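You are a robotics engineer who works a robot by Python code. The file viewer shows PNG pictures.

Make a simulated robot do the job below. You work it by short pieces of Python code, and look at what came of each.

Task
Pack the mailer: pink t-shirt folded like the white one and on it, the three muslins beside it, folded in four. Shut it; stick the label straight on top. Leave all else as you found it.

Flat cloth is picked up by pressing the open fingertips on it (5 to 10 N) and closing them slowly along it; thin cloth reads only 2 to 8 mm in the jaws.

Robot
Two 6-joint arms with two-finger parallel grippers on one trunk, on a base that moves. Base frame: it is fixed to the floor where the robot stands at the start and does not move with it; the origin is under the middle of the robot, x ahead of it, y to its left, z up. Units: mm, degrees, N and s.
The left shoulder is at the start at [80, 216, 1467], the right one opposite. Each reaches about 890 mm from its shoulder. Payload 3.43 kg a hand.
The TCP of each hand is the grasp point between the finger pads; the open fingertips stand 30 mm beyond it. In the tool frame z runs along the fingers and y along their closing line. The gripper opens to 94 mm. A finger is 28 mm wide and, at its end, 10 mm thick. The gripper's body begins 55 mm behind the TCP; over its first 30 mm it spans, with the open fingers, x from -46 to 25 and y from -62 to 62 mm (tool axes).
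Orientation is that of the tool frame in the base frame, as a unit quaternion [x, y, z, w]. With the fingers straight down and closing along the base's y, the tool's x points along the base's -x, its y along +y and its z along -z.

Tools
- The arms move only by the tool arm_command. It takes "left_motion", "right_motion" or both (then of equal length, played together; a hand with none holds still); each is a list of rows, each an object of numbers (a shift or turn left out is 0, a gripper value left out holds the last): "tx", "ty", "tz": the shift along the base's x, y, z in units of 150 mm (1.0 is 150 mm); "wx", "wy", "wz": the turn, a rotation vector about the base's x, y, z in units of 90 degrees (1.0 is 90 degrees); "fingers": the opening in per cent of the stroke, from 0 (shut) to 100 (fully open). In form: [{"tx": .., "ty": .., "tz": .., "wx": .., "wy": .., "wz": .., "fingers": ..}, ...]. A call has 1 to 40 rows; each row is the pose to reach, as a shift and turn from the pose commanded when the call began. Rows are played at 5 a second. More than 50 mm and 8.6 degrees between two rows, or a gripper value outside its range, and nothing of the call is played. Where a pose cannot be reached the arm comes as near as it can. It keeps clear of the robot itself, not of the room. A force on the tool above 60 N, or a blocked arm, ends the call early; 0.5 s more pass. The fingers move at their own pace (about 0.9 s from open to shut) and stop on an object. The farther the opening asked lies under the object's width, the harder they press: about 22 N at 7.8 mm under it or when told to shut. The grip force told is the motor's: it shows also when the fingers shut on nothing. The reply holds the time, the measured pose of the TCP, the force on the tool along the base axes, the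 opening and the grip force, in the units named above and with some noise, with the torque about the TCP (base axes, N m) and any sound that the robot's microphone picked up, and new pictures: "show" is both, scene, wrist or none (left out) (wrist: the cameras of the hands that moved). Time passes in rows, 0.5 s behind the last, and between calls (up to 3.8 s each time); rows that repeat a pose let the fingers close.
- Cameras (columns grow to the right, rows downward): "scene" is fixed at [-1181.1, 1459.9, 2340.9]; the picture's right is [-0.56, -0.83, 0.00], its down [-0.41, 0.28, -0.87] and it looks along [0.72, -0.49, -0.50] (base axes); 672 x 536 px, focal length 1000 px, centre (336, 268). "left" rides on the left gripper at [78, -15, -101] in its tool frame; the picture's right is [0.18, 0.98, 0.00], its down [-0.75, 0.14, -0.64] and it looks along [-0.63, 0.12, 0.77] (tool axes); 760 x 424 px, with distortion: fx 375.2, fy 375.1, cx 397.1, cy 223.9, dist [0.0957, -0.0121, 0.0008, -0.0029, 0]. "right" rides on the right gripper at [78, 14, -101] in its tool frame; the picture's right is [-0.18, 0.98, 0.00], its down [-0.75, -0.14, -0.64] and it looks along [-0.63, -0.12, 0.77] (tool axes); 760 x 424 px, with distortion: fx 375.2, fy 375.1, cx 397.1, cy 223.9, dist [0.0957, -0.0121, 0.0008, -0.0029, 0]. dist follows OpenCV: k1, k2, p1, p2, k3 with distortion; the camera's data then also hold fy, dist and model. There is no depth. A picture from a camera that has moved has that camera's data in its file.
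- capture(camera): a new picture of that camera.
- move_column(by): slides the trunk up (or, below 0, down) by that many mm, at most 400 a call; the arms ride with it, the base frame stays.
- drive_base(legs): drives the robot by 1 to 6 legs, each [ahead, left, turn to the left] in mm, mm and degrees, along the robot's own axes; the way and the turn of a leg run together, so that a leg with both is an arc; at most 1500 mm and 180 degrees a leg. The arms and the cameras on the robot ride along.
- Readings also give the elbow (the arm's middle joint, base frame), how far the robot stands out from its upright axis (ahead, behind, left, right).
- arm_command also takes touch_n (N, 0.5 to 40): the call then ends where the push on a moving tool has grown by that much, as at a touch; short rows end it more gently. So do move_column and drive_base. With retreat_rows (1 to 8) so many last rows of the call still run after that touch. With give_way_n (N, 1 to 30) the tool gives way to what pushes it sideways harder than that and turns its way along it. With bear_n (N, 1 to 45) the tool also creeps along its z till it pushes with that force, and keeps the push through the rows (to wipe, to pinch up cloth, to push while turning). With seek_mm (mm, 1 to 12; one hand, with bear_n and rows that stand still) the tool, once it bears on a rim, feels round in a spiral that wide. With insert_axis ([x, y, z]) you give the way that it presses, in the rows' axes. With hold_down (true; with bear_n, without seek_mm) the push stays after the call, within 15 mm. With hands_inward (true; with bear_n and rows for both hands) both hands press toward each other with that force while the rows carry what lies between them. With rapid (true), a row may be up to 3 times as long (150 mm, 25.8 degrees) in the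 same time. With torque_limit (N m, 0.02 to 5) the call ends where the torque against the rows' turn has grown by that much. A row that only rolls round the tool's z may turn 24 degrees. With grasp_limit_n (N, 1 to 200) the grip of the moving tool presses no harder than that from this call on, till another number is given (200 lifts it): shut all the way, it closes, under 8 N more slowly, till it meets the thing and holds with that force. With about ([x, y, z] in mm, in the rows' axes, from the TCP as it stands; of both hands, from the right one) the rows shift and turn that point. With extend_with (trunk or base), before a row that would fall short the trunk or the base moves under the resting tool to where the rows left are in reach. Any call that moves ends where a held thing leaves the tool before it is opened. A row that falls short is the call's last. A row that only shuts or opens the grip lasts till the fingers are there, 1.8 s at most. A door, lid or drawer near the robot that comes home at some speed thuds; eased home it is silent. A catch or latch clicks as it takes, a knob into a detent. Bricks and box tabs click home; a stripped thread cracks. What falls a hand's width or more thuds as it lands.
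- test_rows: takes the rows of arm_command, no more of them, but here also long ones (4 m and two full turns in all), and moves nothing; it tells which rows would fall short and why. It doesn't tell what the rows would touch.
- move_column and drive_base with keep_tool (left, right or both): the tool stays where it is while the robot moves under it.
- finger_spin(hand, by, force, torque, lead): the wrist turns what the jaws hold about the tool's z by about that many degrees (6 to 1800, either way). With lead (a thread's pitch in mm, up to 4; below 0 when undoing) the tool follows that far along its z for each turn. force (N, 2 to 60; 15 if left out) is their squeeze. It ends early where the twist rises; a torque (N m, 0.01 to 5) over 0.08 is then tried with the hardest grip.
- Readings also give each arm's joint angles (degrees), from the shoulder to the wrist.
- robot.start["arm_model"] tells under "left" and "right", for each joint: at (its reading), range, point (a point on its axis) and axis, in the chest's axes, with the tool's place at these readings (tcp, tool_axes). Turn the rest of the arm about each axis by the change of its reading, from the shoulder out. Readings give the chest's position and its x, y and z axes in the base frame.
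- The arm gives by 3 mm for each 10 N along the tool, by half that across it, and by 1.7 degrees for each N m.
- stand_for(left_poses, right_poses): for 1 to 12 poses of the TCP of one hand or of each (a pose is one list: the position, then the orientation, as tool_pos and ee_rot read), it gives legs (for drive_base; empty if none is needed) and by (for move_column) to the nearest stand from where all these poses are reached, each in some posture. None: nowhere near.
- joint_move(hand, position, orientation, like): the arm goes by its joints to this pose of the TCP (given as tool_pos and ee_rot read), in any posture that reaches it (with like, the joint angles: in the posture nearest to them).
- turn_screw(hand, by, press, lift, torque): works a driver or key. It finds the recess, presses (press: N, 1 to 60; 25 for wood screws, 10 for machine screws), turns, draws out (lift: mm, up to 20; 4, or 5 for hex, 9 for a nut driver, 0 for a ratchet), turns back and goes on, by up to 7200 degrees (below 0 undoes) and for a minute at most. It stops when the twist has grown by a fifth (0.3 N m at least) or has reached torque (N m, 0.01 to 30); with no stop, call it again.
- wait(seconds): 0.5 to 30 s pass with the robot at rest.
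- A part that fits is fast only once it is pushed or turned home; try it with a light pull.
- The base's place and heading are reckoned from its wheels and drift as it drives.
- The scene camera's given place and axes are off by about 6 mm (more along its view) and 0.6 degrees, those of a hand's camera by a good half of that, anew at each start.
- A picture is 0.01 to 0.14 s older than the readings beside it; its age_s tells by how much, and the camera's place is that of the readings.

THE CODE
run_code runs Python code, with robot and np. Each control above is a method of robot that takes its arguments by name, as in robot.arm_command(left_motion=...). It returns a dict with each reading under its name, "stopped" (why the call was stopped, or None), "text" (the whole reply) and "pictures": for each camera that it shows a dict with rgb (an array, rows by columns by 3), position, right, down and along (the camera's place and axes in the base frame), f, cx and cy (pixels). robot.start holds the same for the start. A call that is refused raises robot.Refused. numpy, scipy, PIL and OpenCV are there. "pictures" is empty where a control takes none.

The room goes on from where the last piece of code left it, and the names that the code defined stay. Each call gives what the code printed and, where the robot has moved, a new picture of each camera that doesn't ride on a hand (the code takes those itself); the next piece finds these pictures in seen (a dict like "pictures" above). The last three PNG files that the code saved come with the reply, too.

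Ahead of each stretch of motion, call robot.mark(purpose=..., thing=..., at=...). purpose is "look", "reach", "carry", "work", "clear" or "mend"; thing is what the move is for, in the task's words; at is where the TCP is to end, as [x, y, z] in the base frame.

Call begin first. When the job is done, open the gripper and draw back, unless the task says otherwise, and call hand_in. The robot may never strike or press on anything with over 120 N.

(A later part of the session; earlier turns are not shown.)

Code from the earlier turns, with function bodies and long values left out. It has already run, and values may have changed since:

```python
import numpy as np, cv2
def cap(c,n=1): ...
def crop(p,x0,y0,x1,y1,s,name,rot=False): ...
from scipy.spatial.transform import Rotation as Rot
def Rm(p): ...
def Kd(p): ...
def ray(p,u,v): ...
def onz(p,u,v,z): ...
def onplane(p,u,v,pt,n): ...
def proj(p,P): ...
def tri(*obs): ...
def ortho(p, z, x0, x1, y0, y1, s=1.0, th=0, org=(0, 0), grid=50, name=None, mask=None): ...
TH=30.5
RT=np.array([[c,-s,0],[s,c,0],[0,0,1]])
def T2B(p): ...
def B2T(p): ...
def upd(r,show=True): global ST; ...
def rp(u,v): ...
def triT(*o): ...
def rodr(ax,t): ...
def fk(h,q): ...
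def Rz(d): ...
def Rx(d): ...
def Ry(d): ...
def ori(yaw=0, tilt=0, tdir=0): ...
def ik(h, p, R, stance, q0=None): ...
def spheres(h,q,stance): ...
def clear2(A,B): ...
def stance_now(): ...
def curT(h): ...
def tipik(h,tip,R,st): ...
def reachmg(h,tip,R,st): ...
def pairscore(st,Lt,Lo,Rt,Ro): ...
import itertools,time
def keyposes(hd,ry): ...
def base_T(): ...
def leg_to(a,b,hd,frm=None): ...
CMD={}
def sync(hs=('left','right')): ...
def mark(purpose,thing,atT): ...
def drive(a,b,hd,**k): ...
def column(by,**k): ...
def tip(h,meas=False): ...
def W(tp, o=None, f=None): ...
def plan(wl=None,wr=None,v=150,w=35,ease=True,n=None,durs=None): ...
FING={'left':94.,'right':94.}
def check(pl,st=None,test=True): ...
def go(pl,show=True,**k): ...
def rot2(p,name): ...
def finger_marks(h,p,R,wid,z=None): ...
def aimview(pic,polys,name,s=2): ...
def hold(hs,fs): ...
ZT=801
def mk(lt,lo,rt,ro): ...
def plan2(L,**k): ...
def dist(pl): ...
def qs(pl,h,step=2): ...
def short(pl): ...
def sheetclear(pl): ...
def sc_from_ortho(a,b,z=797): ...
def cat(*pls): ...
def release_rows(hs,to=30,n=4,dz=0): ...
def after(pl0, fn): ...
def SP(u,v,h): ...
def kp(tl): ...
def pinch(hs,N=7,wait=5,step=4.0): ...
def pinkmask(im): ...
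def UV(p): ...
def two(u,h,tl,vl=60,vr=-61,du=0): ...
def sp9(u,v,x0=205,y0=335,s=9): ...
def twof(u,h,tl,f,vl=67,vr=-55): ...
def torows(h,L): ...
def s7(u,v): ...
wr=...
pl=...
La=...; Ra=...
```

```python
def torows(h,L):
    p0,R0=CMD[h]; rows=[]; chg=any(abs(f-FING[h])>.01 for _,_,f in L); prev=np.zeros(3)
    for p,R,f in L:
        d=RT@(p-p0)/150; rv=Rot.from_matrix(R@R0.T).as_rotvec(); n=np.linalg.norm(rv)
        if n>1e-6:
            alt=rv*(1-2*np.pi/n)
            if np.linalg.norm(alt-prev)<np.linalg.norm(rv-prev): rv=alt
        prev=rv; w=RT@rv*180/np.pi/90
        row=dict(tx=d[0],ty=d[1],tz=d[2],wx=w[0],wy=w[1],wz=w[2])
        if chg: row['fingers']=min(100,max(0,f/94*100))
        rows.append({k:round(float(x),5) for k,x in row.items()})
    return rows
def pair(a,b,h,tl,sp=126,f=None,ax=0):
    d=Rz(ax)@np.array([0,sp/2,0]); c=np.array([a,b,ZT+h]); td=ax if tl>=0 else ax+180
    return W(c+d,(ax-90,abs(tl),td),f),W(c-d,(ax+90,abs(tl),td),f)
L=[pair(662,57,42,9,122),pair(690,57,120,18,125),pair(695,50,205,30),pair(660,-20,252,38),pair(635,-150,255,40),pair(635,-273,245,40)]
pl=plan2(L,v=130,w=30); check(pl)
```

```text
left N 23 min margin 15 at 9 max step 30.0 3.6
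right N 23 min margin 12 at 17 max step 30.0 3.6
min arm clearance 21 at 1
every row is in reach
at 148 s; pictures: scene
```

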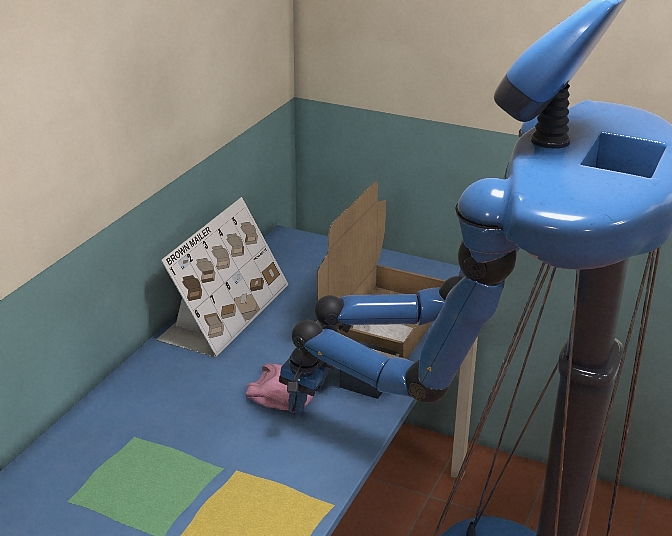

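```python
mark('carry','pink t-shirt',[525,-210,865])
r=go(pl)
```

```text
t 152.8 stopped None base [111.5, 27.2, 30.4] chest [114.5, 24.3, 1385.7]
  left T [ 614.5 -210.5 1064.3] F [ 2.7 -0.7  0.6] w 6.3 gf 12.5 q [-53.0, 27.7, 0.0, 95.0, -31.2, -96.0, -47.7]
  right T [ 614.4 -336.5 1063.9] F [0.5 2.7 0.7] w 6.6 gf 12.1 q [15.7, 2.6, 0.0, 132.1, 9.9, -96.1, -101.4]
  >> ["left joints allow a turn about the tool's z of: [120.0, -220.0]", "right joints allow a turn about the tool's z of: [270.0, -70.0]"]
at 153 s; pictures: scene
```

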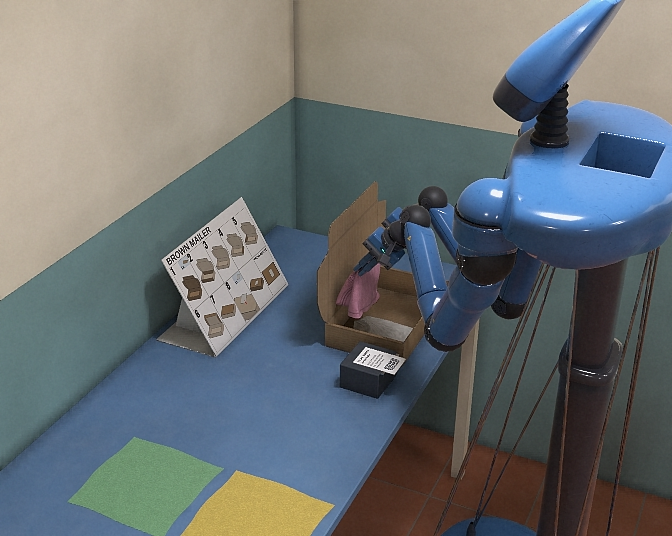

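```python
Ra=cap('right',2); rot2(Ra,'b.png'); La=cap('left',2); rot2(La,'a.png'); Sa=cap('scene',3); crop(Sa,300,200,460,380,7,'c.png')
```

```text
at 153 s; pictures: b.png, a.png, c.png
```

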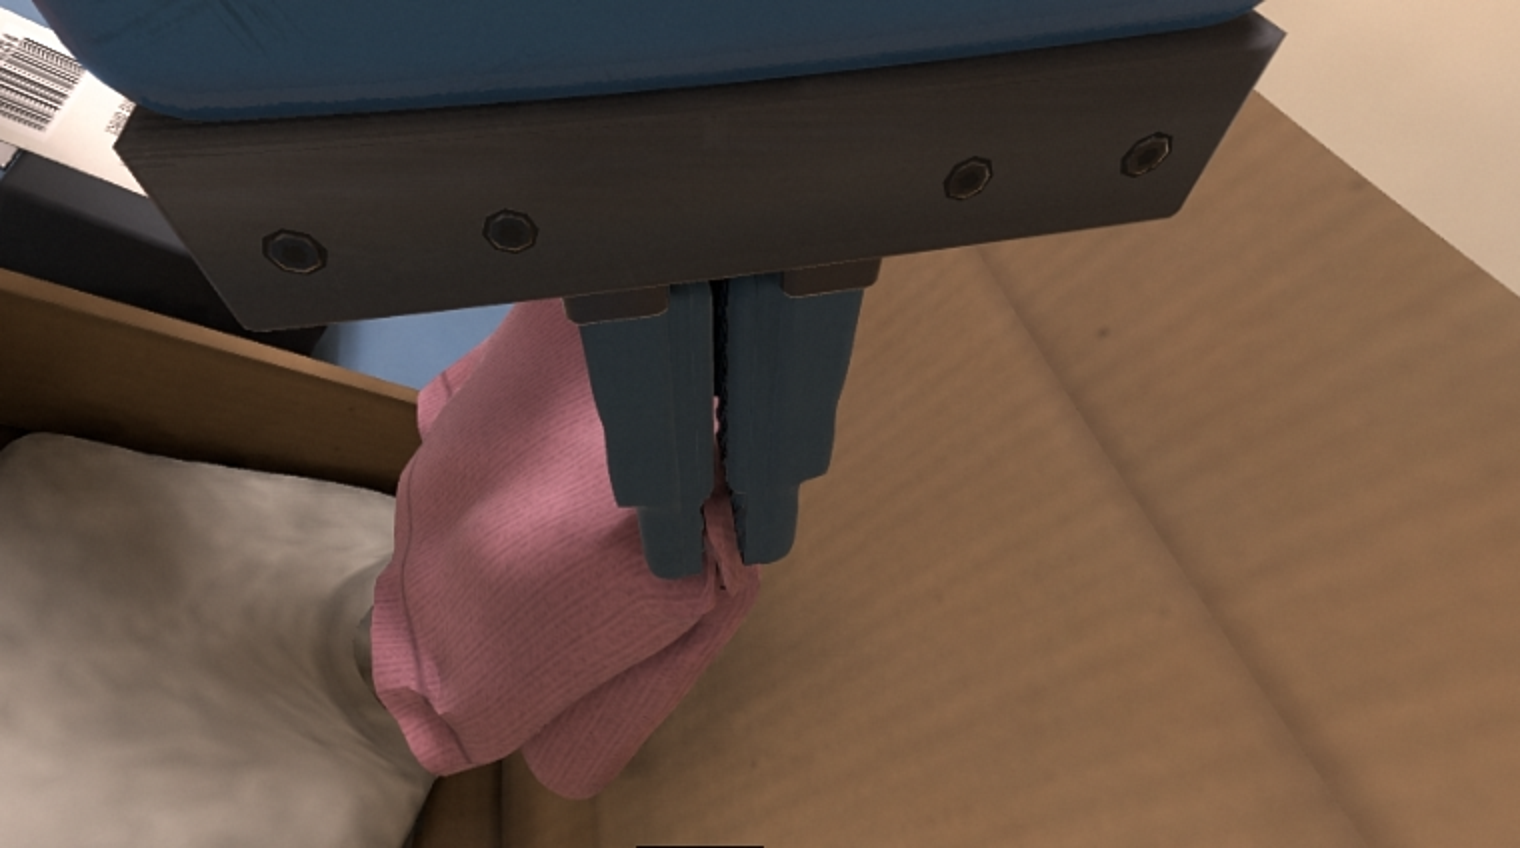

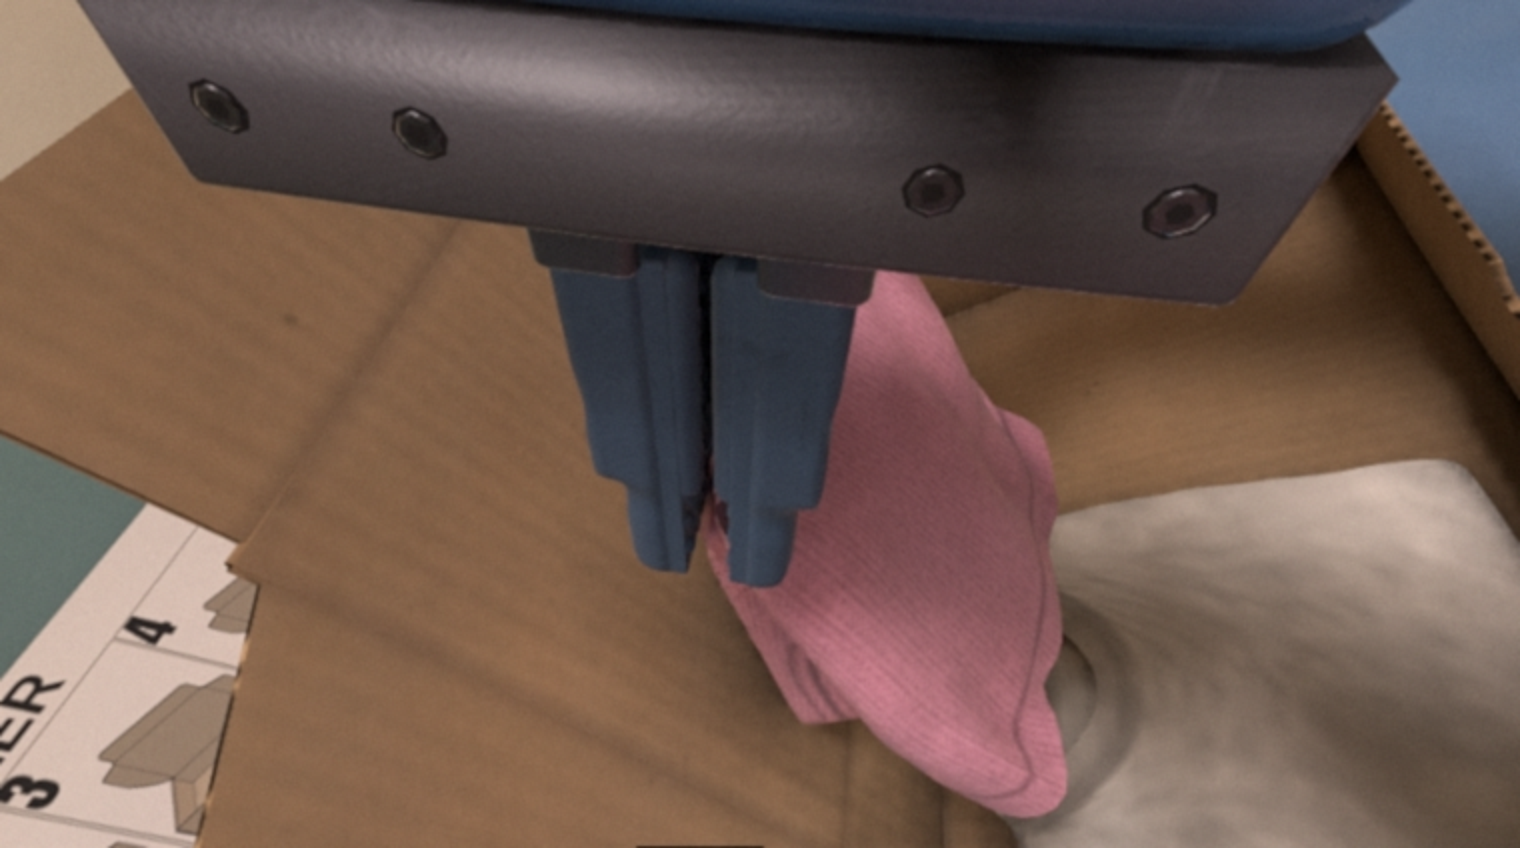

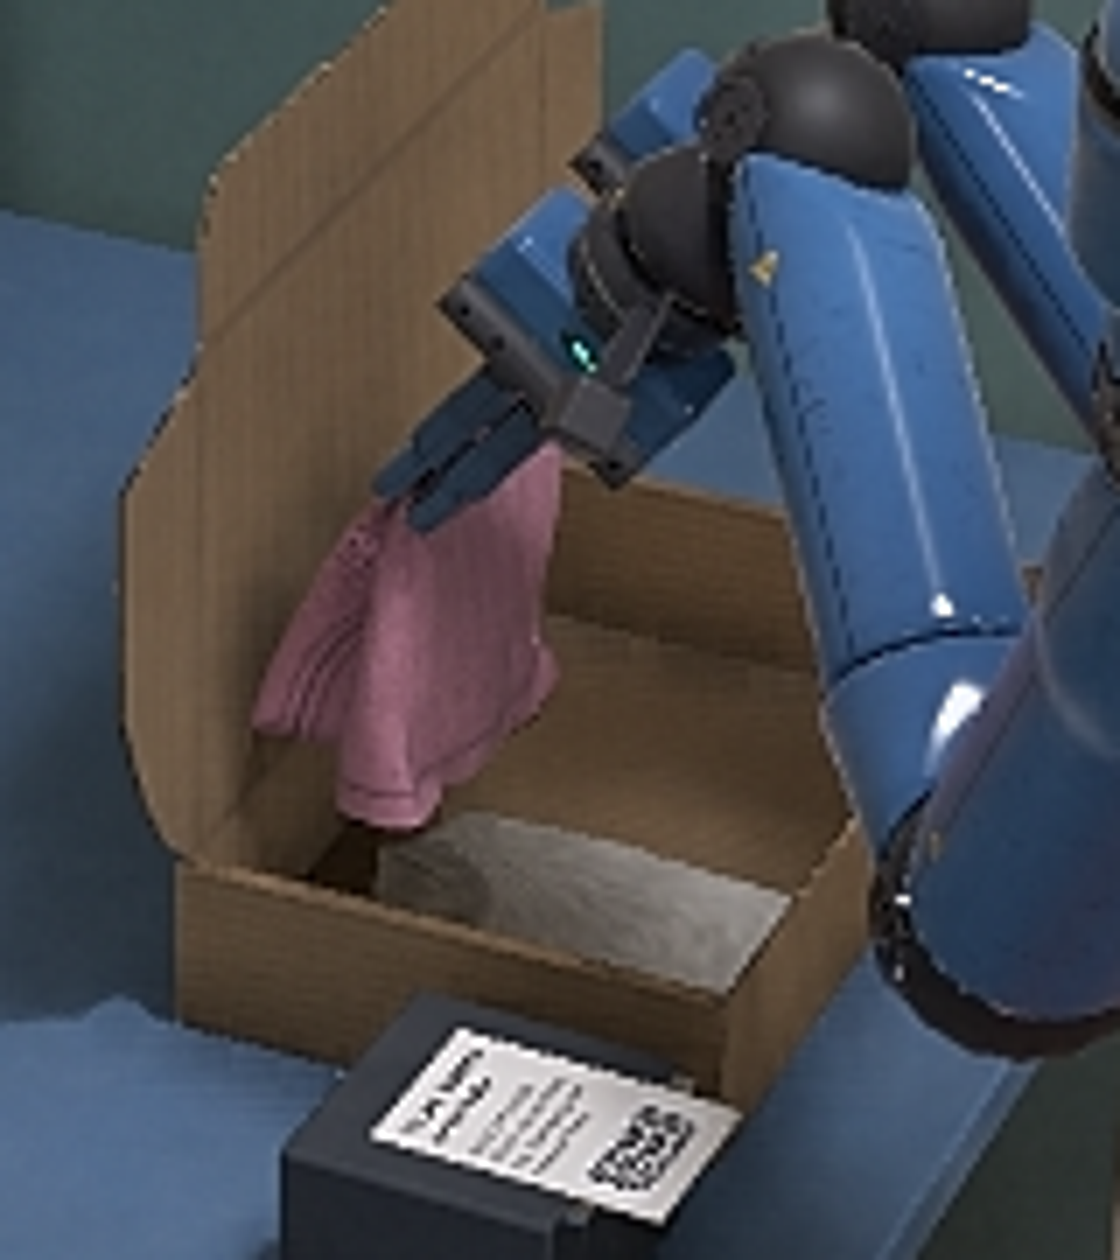

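```python
def s7(u,v): return (300+u/7-.5,200+v/7-.5)
print('tips',tip('left',True),tip('right',True))
print('hem L',triT((La,*rp(1040,816)),(Ra,*rp(420,400))),triT((La,*rp(1040,816)),(Sa,*s7(400,830))))
print('hem R',triT((Ra,*rp(440,775)),(La,*rp(1020,420))),triT((Ra,*rp(380,690)),(La,*rp(1048,445))))
print('hem mid',triT((Ra,*rp(394,550)),(La,*rp(1060,620))))
print('collar L',triT((La,*rp(805,722)),(Sa,*s7(252,722))))
print('lid spot',triT((La,*rp(292,320)),(Ra,*rp(1104,332))))
for nm,p,uv,z in[('white FR',La,(1455,462),815),('white R',La,(1060,515),815),('white FL',Ra,(25,436),815),('white L',Ra,(390,495),815),('front top',La,(1385,108),868),('front top',La,(1500,268),868),('left wall inner top',Ra,(0,292),868),('left wall inner top',Ra,(415,408),868),('back foot',La,(943,820),804),('back foot',Ra,(500,820),804),('front foot',La,(1519,420),804)]:
    print(nm,B2T(onz(p,*rp(*uv),z)))
```

```text
tips [ 633.6 -210.2 1041.2] [ 633.5 -336.6 1040.8]
hem L (array([ 629. , -196.7,  895.8]), [4.6, 4.6]) (array([ 634. , -198.8,  889.7]), [2.3, 2.3])
hem R (array([ 634.9, -339.3,  896.7]), [6.0, 6.0]) (array([ 618.3, -317.7,  901.9]), [1.1, 1.1])
hem mid (array([ 625.8, -259.4,  882.6]), [0.7, 0.7])
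collar L (array([ 705.5, -219.3,  908.4]), [2.1, 2.1])
lid spot (array([ 759.9, -270. , 1101.5]), [6.6, 6.6])
white FR [ 516.2 -337.3  815. ]
white R [ 644.9 -344.8  815. ]
white FL [ 518.  -195.7  815. ]
white L [ 643.5 -188.9  815. ]
front top [ 492.1 -468.8  868. ]
front top [ 490.3 -370.6  868. ]
left wall inner top [ 500.5 -179.3  868. ]
left wall inner top [ 632.2 -178.5  868. ]
back foot [ 711.  -218.4  804. ]
back foot [ 708.  -326.3  804. ]
front foot [ 496.1 -356.9  804. ]
at 153 s; pictures: none, as the robot has not moved
```

```python
L=[pair(672,-269,208,40,124),pair(693,-269,177,40,124),pair(688,-269,166,40,124),pair(660,-269,151,40,124),pair(612,-269,118,38,124),pair(567,-269,76,30,124),pair(542,-269,51,21,124),pair(533,-269,39,15,124)]
pl=plan2(L,v=90,w=25); check(pl)
if 'every row' in short(pl):
    r=go(pl)
    Ra=cap('right',2); rot2(Ra,'b.png'); La=cap('left',2); rot2(La,'a.png'); Sa=cap('scene',3); crop(Sa,300,230,460,380,7,'c.png')
```

```text
left N 20 min margin 20 at 0 max step 18.1 4.2
right N 20 min margin 16 at 0 max step 18.1 4.2
min arm clearance 28 at 2
every row is in reach
t 157.8 stopped None base [111.5, 27.2, 30.4] chest [113.9, 24.7, 1385.8]
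  left T [ 524.  -207.   865.7] F [2.5 0.5 3.3] w 6.3 gf 11.8 q [-53.9, 20.0, 0.0, 77.8, -12.1, -89.3, -36.7]
  right T [ 524.5 -331.   865.1] F [1.3 1.3 3.4] w 7.0 gf 13.0 q [15.2, -9.6, 0.0, 113.7, 3.6, -89.9, -105.0]
  >> ["left joints allow a turn about the tool's z of: [130.0, -200.0]", "right joints allow a turn about the tool's z of: [270.0, -60.0]"]
at 158 s; pictures: scene, b.png, a.png, c.png
```

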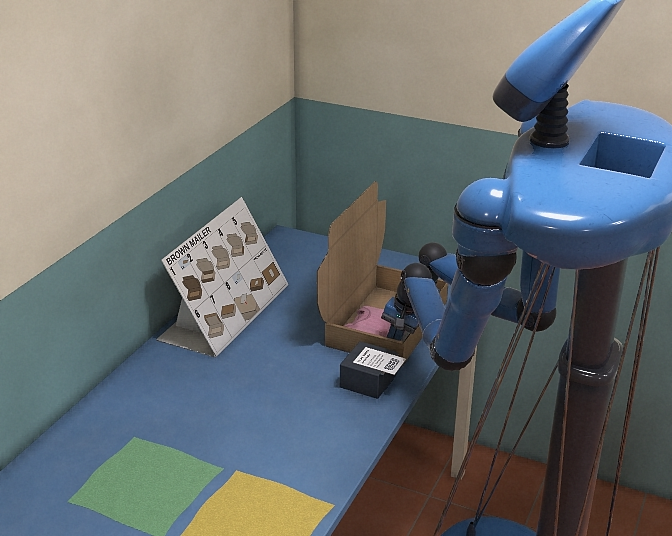

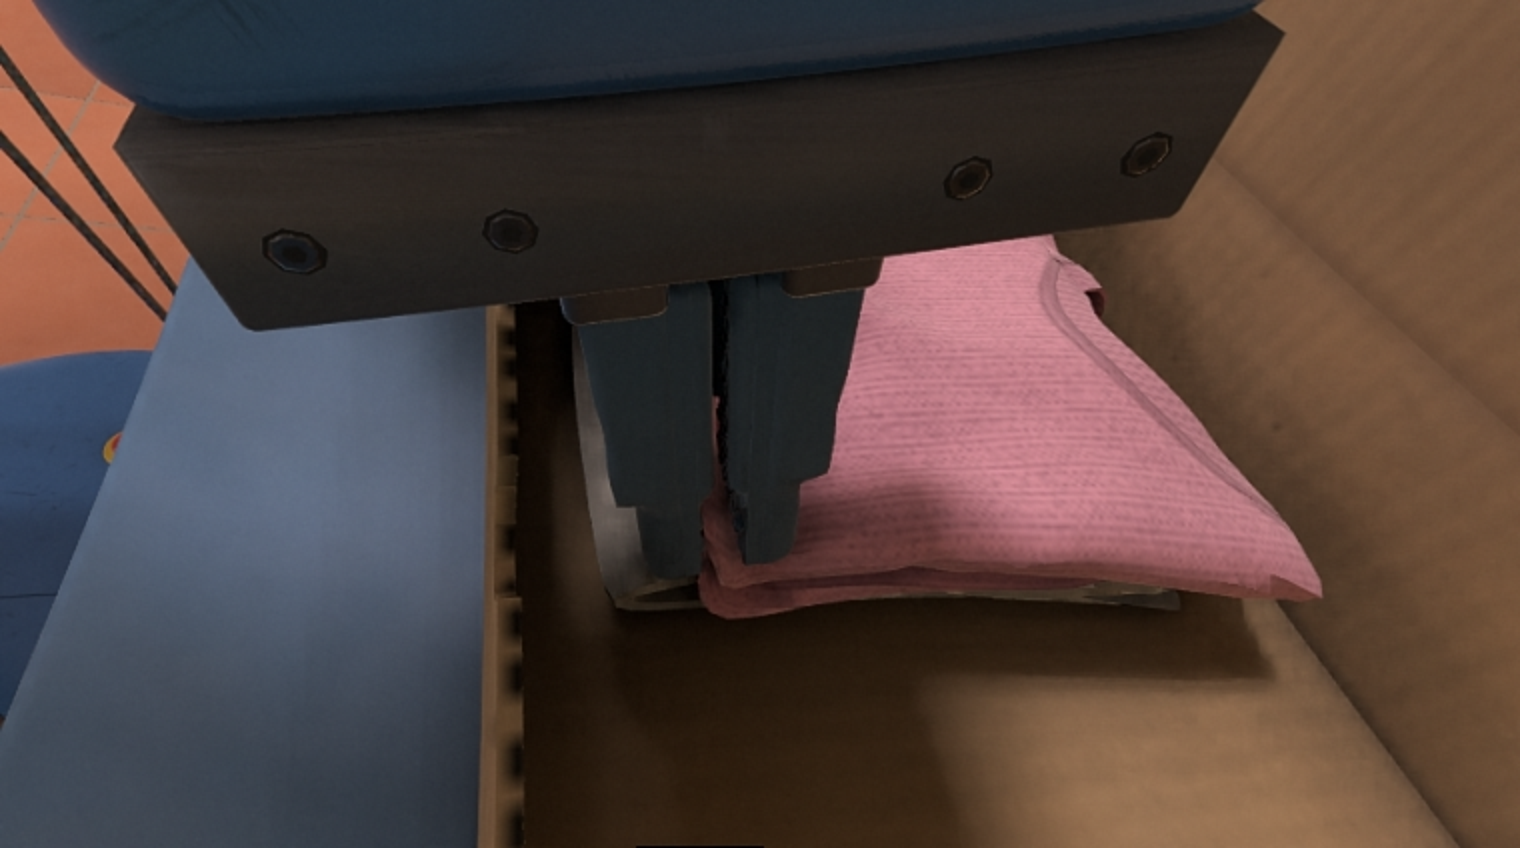

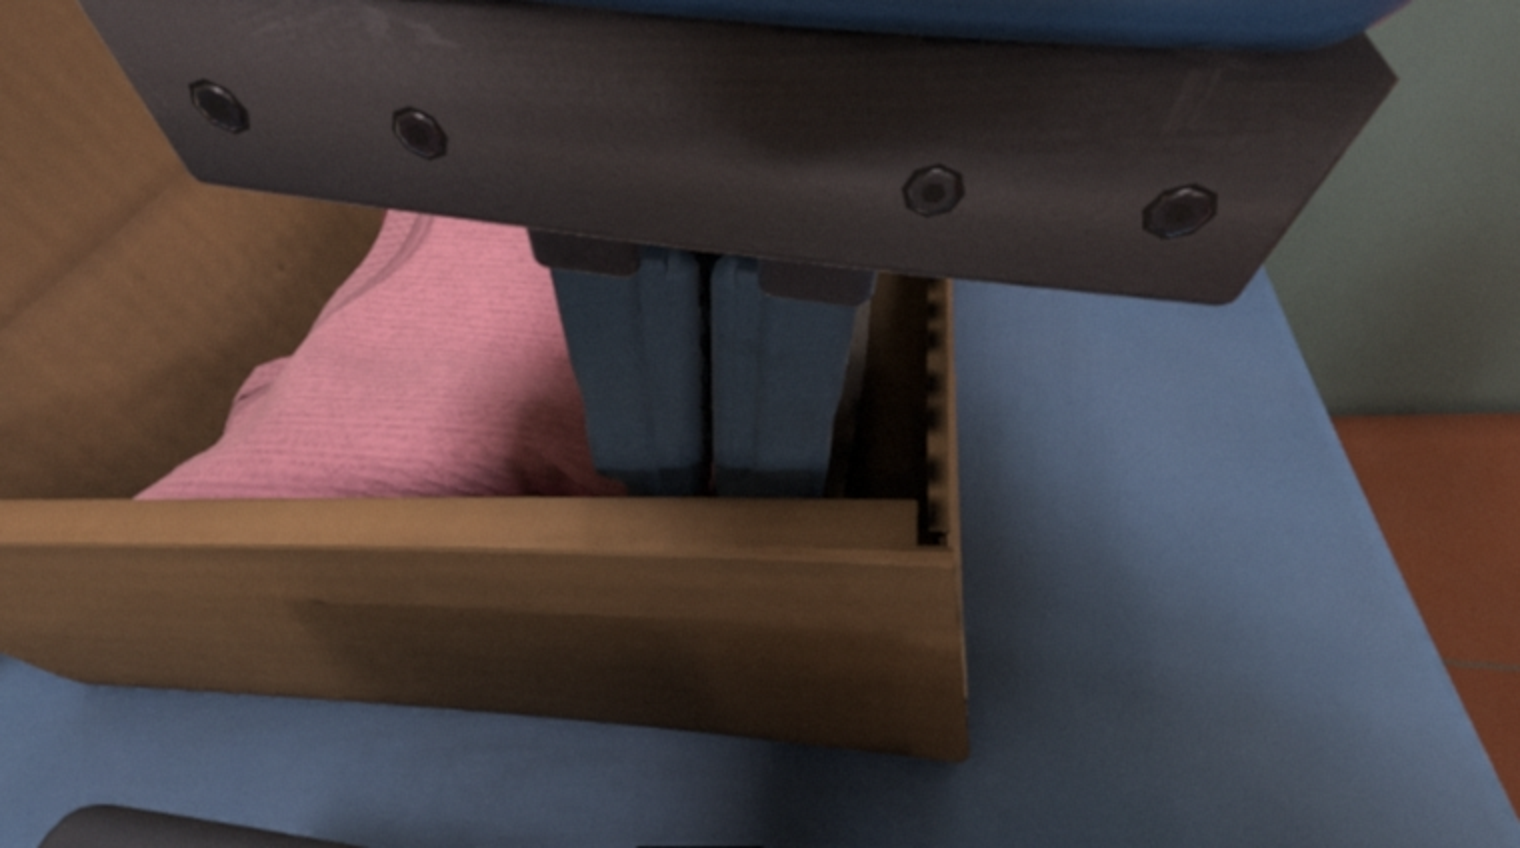

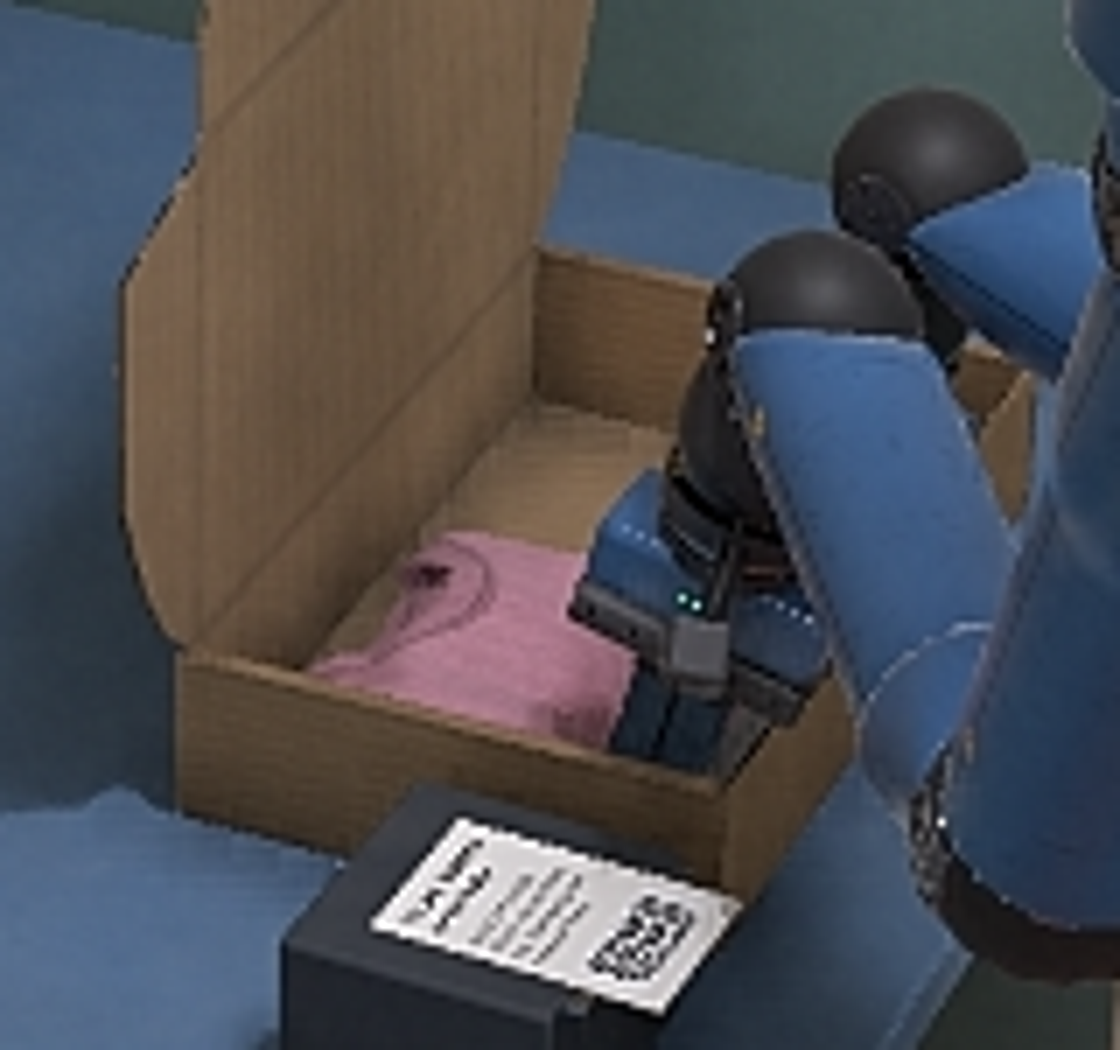

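```python
print('white front',B2T(onz(Ra,*rp(620,605),810)),'pink neck',B2T(onz(Ra,*rp(1321,595),832)),'wall',B2T(onz(Ra,*rp(522,600),868)),B2T(onz(La,*rp(928,480),868)))
L=[pair(531,-269,38,10,124,14),pair(529,-269,38,5,124,21),pair(526,-269,50,3,124,21),pair(528,-269,85,8,126,24),pair(540,-255,135,14,150,32)]
pl=plan2(L,durs=[.4,.4,.35,.4,.5]); check(pl)
mark('clear','pink t-shirt',pl['left'][-1][0])
r=go(pl)
Ra=cap('right',2); rot2(Ra,'b.png'); La=cap('left',2); rot2(La,'a.png'); Sa=cap('scene',3); crop(Sa,300,230,460,380,7,'c.png')
```

```text
white front [ 514.6 -336.1  810. ] pink neck [ 674.5 -351.5  832. ] wall [ 491.  -362.5  868. ] [ 490.4 -194.1  868. ]
left N 12 min margin 8 at 11 max step 21.9 2.4
right N 12 min margin 6 at 10 max step 18.5 2.4
min arm clearance 28 at 0
every row is in reach
t 160.7 stopped None base [111.5, 27.2, 30.3] chest [114.4, 24.3, 1385.7]
  left T [ 531.6 -179.4  960.8] F [ 2.  -0.   0.7] w 30.4 gf 0.2 q [-50.7, 20.1, 0.0, 95.2, -11.2, -106.4, -43.3]
  right T [ 531.9 -330.4  959.7] F [-0.6  0.6 -1.2] w 30.4 gf 0.0 q [14.5, -3.4, 0.0, 125.5, 3.3, -109.2, -103.2]
  >> ["left joints allow a turn about the tool's z of: [120.0, -210.0]", "right joints allow a turn about the tool's z of: [270.0, -60.0]"]
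at 161 s; pictures: scene, b.png, a.png, c.png
```

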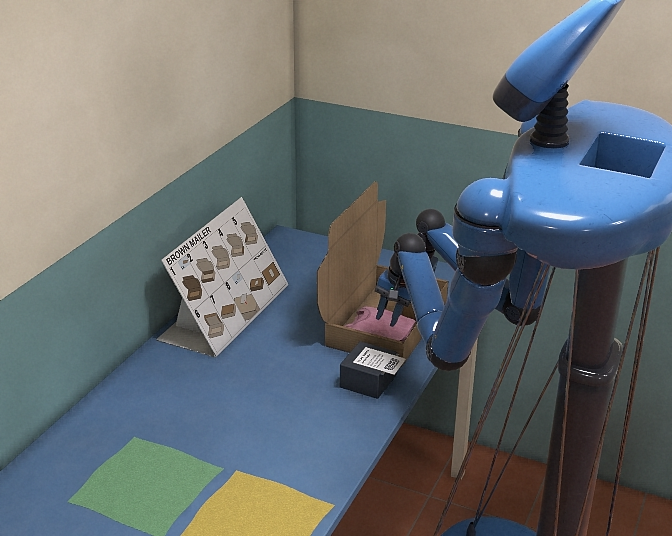

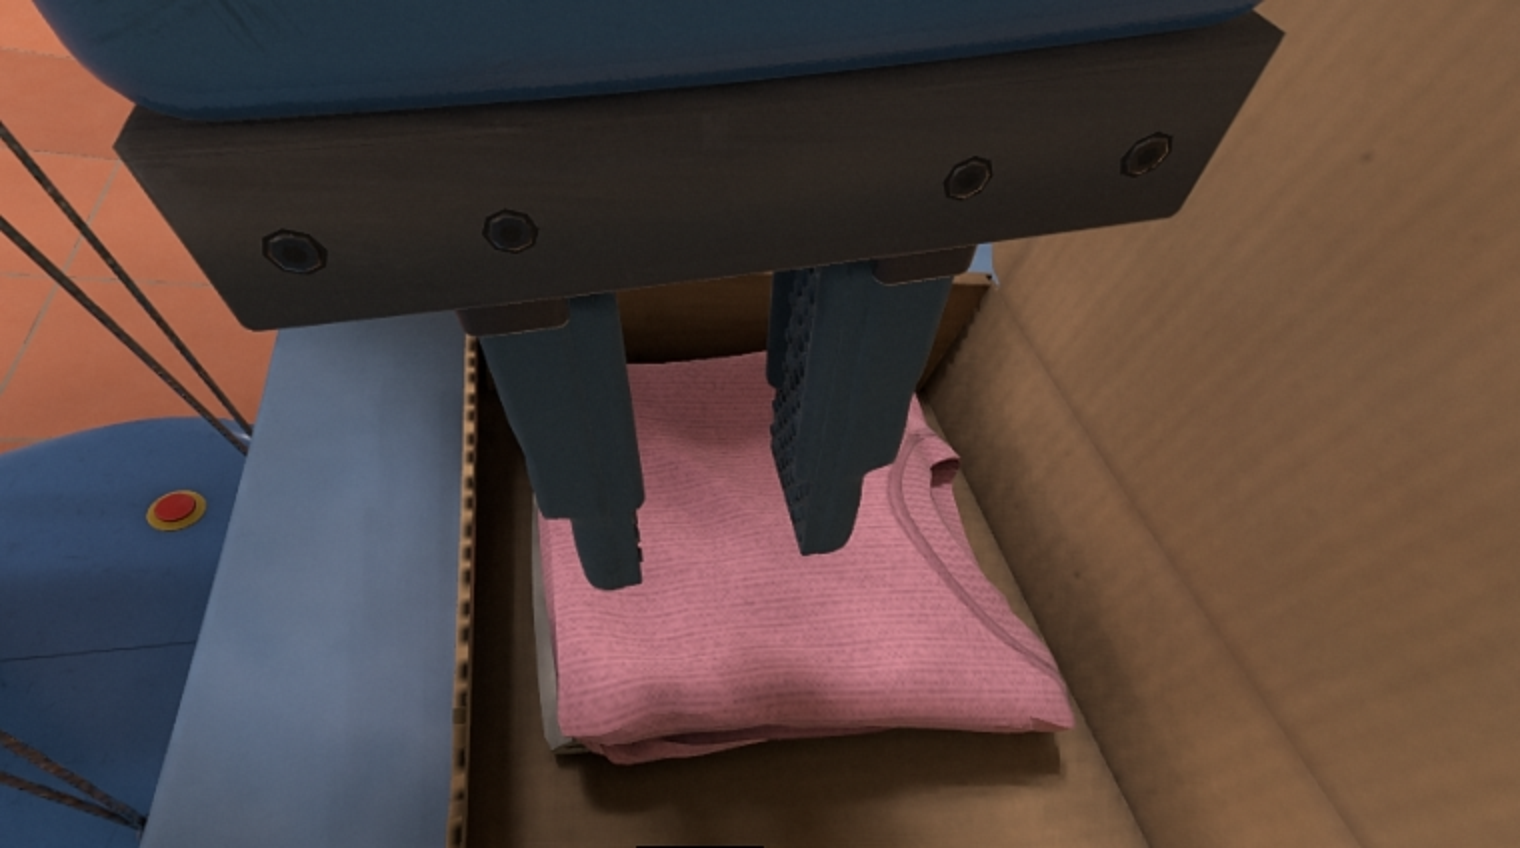

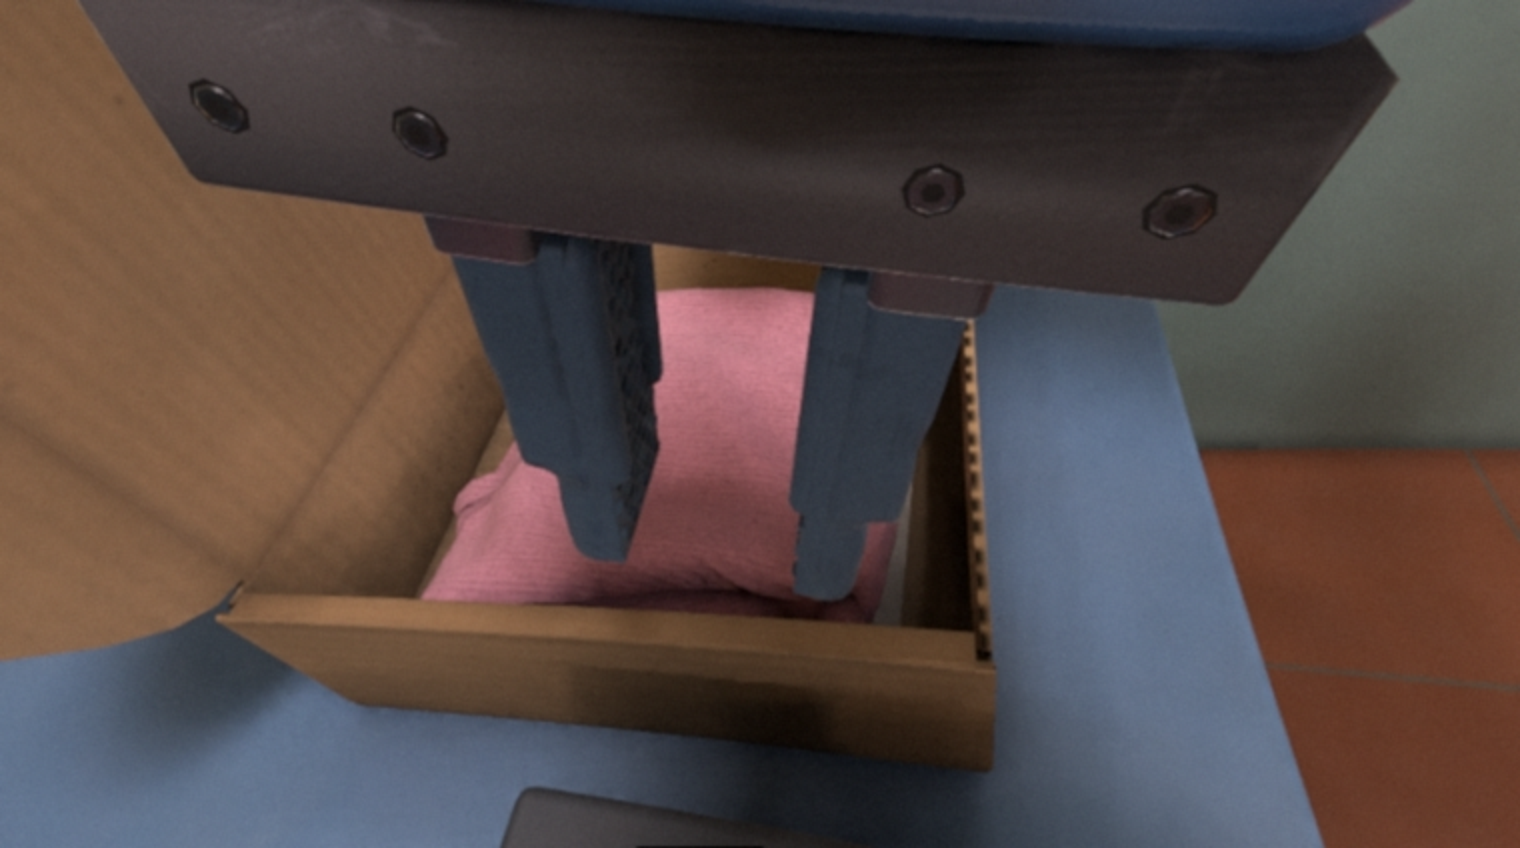

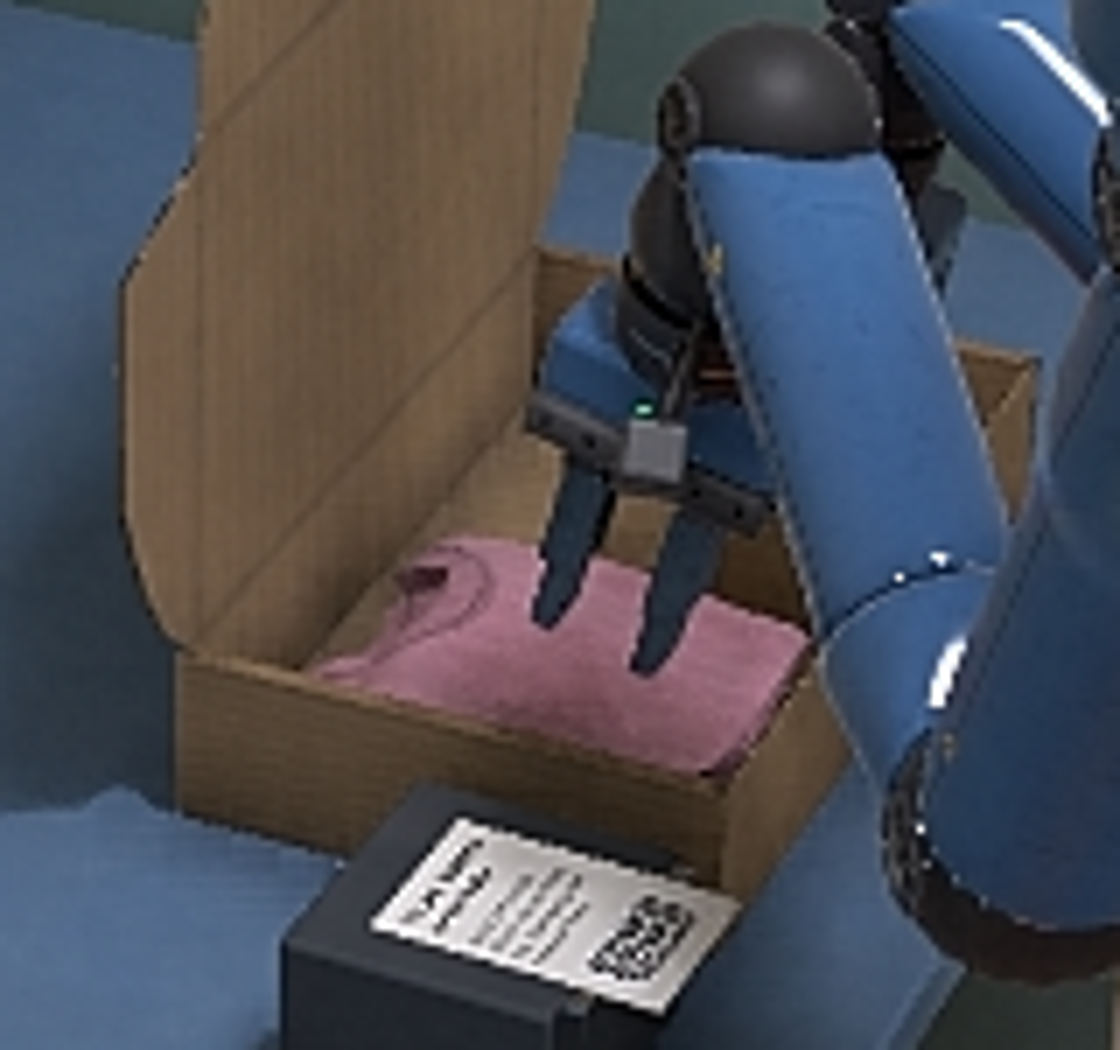

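```python
Lbox,Rbox=La,Ra
print('neck R',triT((Ra,*rp(1073,725)),(Sa,300+445/7-.5,230+533/7-.5)))
for nm,p,uv,z in[('fold R',Ra,(562,733),832),('neck R',Ra,(1073,725),838),('neck L',Ra,(960,462),838),('left edge',Ra,(700,360),835),('left edge',La,(700,590),835),('right edge',La,(720,289),835),('right edge',Ra,(800,727),835),('fold L',La,(893,530),830)]: print(nm,B2T(onz(p,*rp(*uv),z)))
def kp():
    T=lambda y,ts,d:[(y,t,d) for t in ts]
    return [((666,497,ZT),[(0,0,0)],(442,497,ZT),[(0,0,0)]),
      ((670,560,ZT+135),T(0,[0,12,25],-30),(446,560,ZT+135),T(0,[0,12,25,35],30)),
      ((670,420,ZT+10),T(0,[0,15],-90),(446,420,ZT+10),T(0,[0,15],-90)+T(0,[15,30],90)),
      ((556,535,ZT),[(-90,0,0)],(556,415,ZT),[(90,0,0)]),
      ((560,535,ZT+215),T(-90,[25,35,45],0),(560,415,ZT+215),T(90,[25,35,45],0))]
res=[]
for a,b,hd,z in itertools.product([60,100,140,180],[500,550,600,650],[0,-10,-20],[1385]):
    st=(a,b,hd,z); sc=[pairscore(st,*k) for k in kp()]
    res.append((min(min(s[3],s[4],s[5]) for s in sc),st,sc))
res.sort(key=lambda x:-x[0])
for x in res[:8]: print(x[0],x[1],[s[3:] for s in x[2]])
```

```text
neck R (array([ 678. , -349.4,  829.6]), [1.0, 1.0])
fold R [ 514.  -336.2  832. ]
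neck R [ 669.9 -351.6  838. ]
neck L [ 675.4 -250.7  838. ]
left edge [ 576.5 -194.   835. ]
left edge [ 576.7 -210.3  835. ]
right edge [ 599.5 -363.3  835. ]
right edge [ 582.  -343.3  835. ]
fold L [ 515.5 -239.1  830. ]
16 (60, 500, 0, 1385) [(23, 16, 24), (25, 22, 22), (16, 19, 70), (20, 19, 24), (20, 16, 25)]
14 (100, 600, -20, 1385) [(25, 16, 42), (21, 19, 53), (30, 14, 64), (17, 21, 24), (15, 18, 25)]
14 (100, 650, -20, 1385) [(28, 16, 58), (22, 18, 54), (16, 14, 71), (18, 20, 24), (16, 19, 25)]
13 (60, 550, -10, 1385) [(32, 17, 29), (24, 22, 35), (29, 14, 71), (19, 21, 24), (13, 19, 25)]
12 (60, 550, -20, 1385) [(26, 18, 19), (22, 28, 28), (34, 15, 71), (17, 25, 24), (12, 26, 25)]
12 (100, 500, 0, 1385) [(29, 16, 14), (23, 18, 22), (25, 20, 71), (18, 17, 24), (15, 12, 25)]
12 (140, 600, -20, 1385) [(21, 16, 49), (20, 16, 44), (25, 14, 70), (16, 18, 24), (12, 13, 25)]
12 (140, 650, -20, 1385) [(24, 16, 64), (21, 13, 60), (31, 14, 71), (17, 18, 24), (12, 13, 25)]
at 161 s; pictures: none, as the robot has not moved
```

```python
mark('reach','yellow muslin',[666,497,832])
r=drive(70,525,0)
pl=plan2([(W([590,470,ZT+105],(-45,7,0),30),W([465,380,ZT+100],(45,7,0),30)),(W([664,494,ZT+55],(0,0,0),30),W([444,494,ZT+55],(0,0,0),30))],v=170,w=38); check(pl)
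if 'every row' in short(pl):
    r=go(pl)
    La=cap('left',2); Ra=cap('right',2)
    aimview(La,finger_marks('left',*CMD['left'],30,802),'a.png'); aimview(Ra,finger_marks('right',*CMD['right'],30,802),'b.png')
```

```text
t 164.3 stopped None base [-196.5, 483.8, 30.8] chest [-198.4, 483.7, 1385.7]
  left T [495.3 376.9 960. ] F [ 1.  -0.6  0.6] w 30.4 gf 0.1 q [-50.8, 20.1, 0.0, 95.1, -11.2, -106.4, -43.2]
  right T [496.9 226.2 959.4] F [-1.9  0.4 -0.2] w 30.4 gf 0.1 q [14.5, -3.3, 0.0, 125.5, 3.3, -109.2, -103.2]
base T [ 76.2 516.6   0.3]
left N 14 min margin 8 at 1 max step 23.4 7.2
right N 14 min margin 4 at 7 max step 26.8 7.2
min arm clearance 11 at 13
every row is in reach
t 167.6 stopped None base [-196.6, 483.9, 30.8] chest [-199.4, 485.4, 1385.7]
  left T [664.  495.6 885.8] F [ 0.6  0.7 -0.6] w 30.4 gf 0.0 q [-25.2, 36.4, 0.0, 55.8, 0.0, -92.3, 25.3]
  right T [443.8 495.9 886.4] F [-0.2 -0.1 -1.1] w 30.4 gf 0.0 q [-33.5, -0.3, 0.0, 109.3, 0.1, -109.1, 33.4]
  >> ["left joints allow a turn about the tool's z of: [190.0, -140.0]", "right joints allow a turn about the tool's z of: [130.0, -200.0]"]
at 168 s; pictures: scene, a.png, b.png
```

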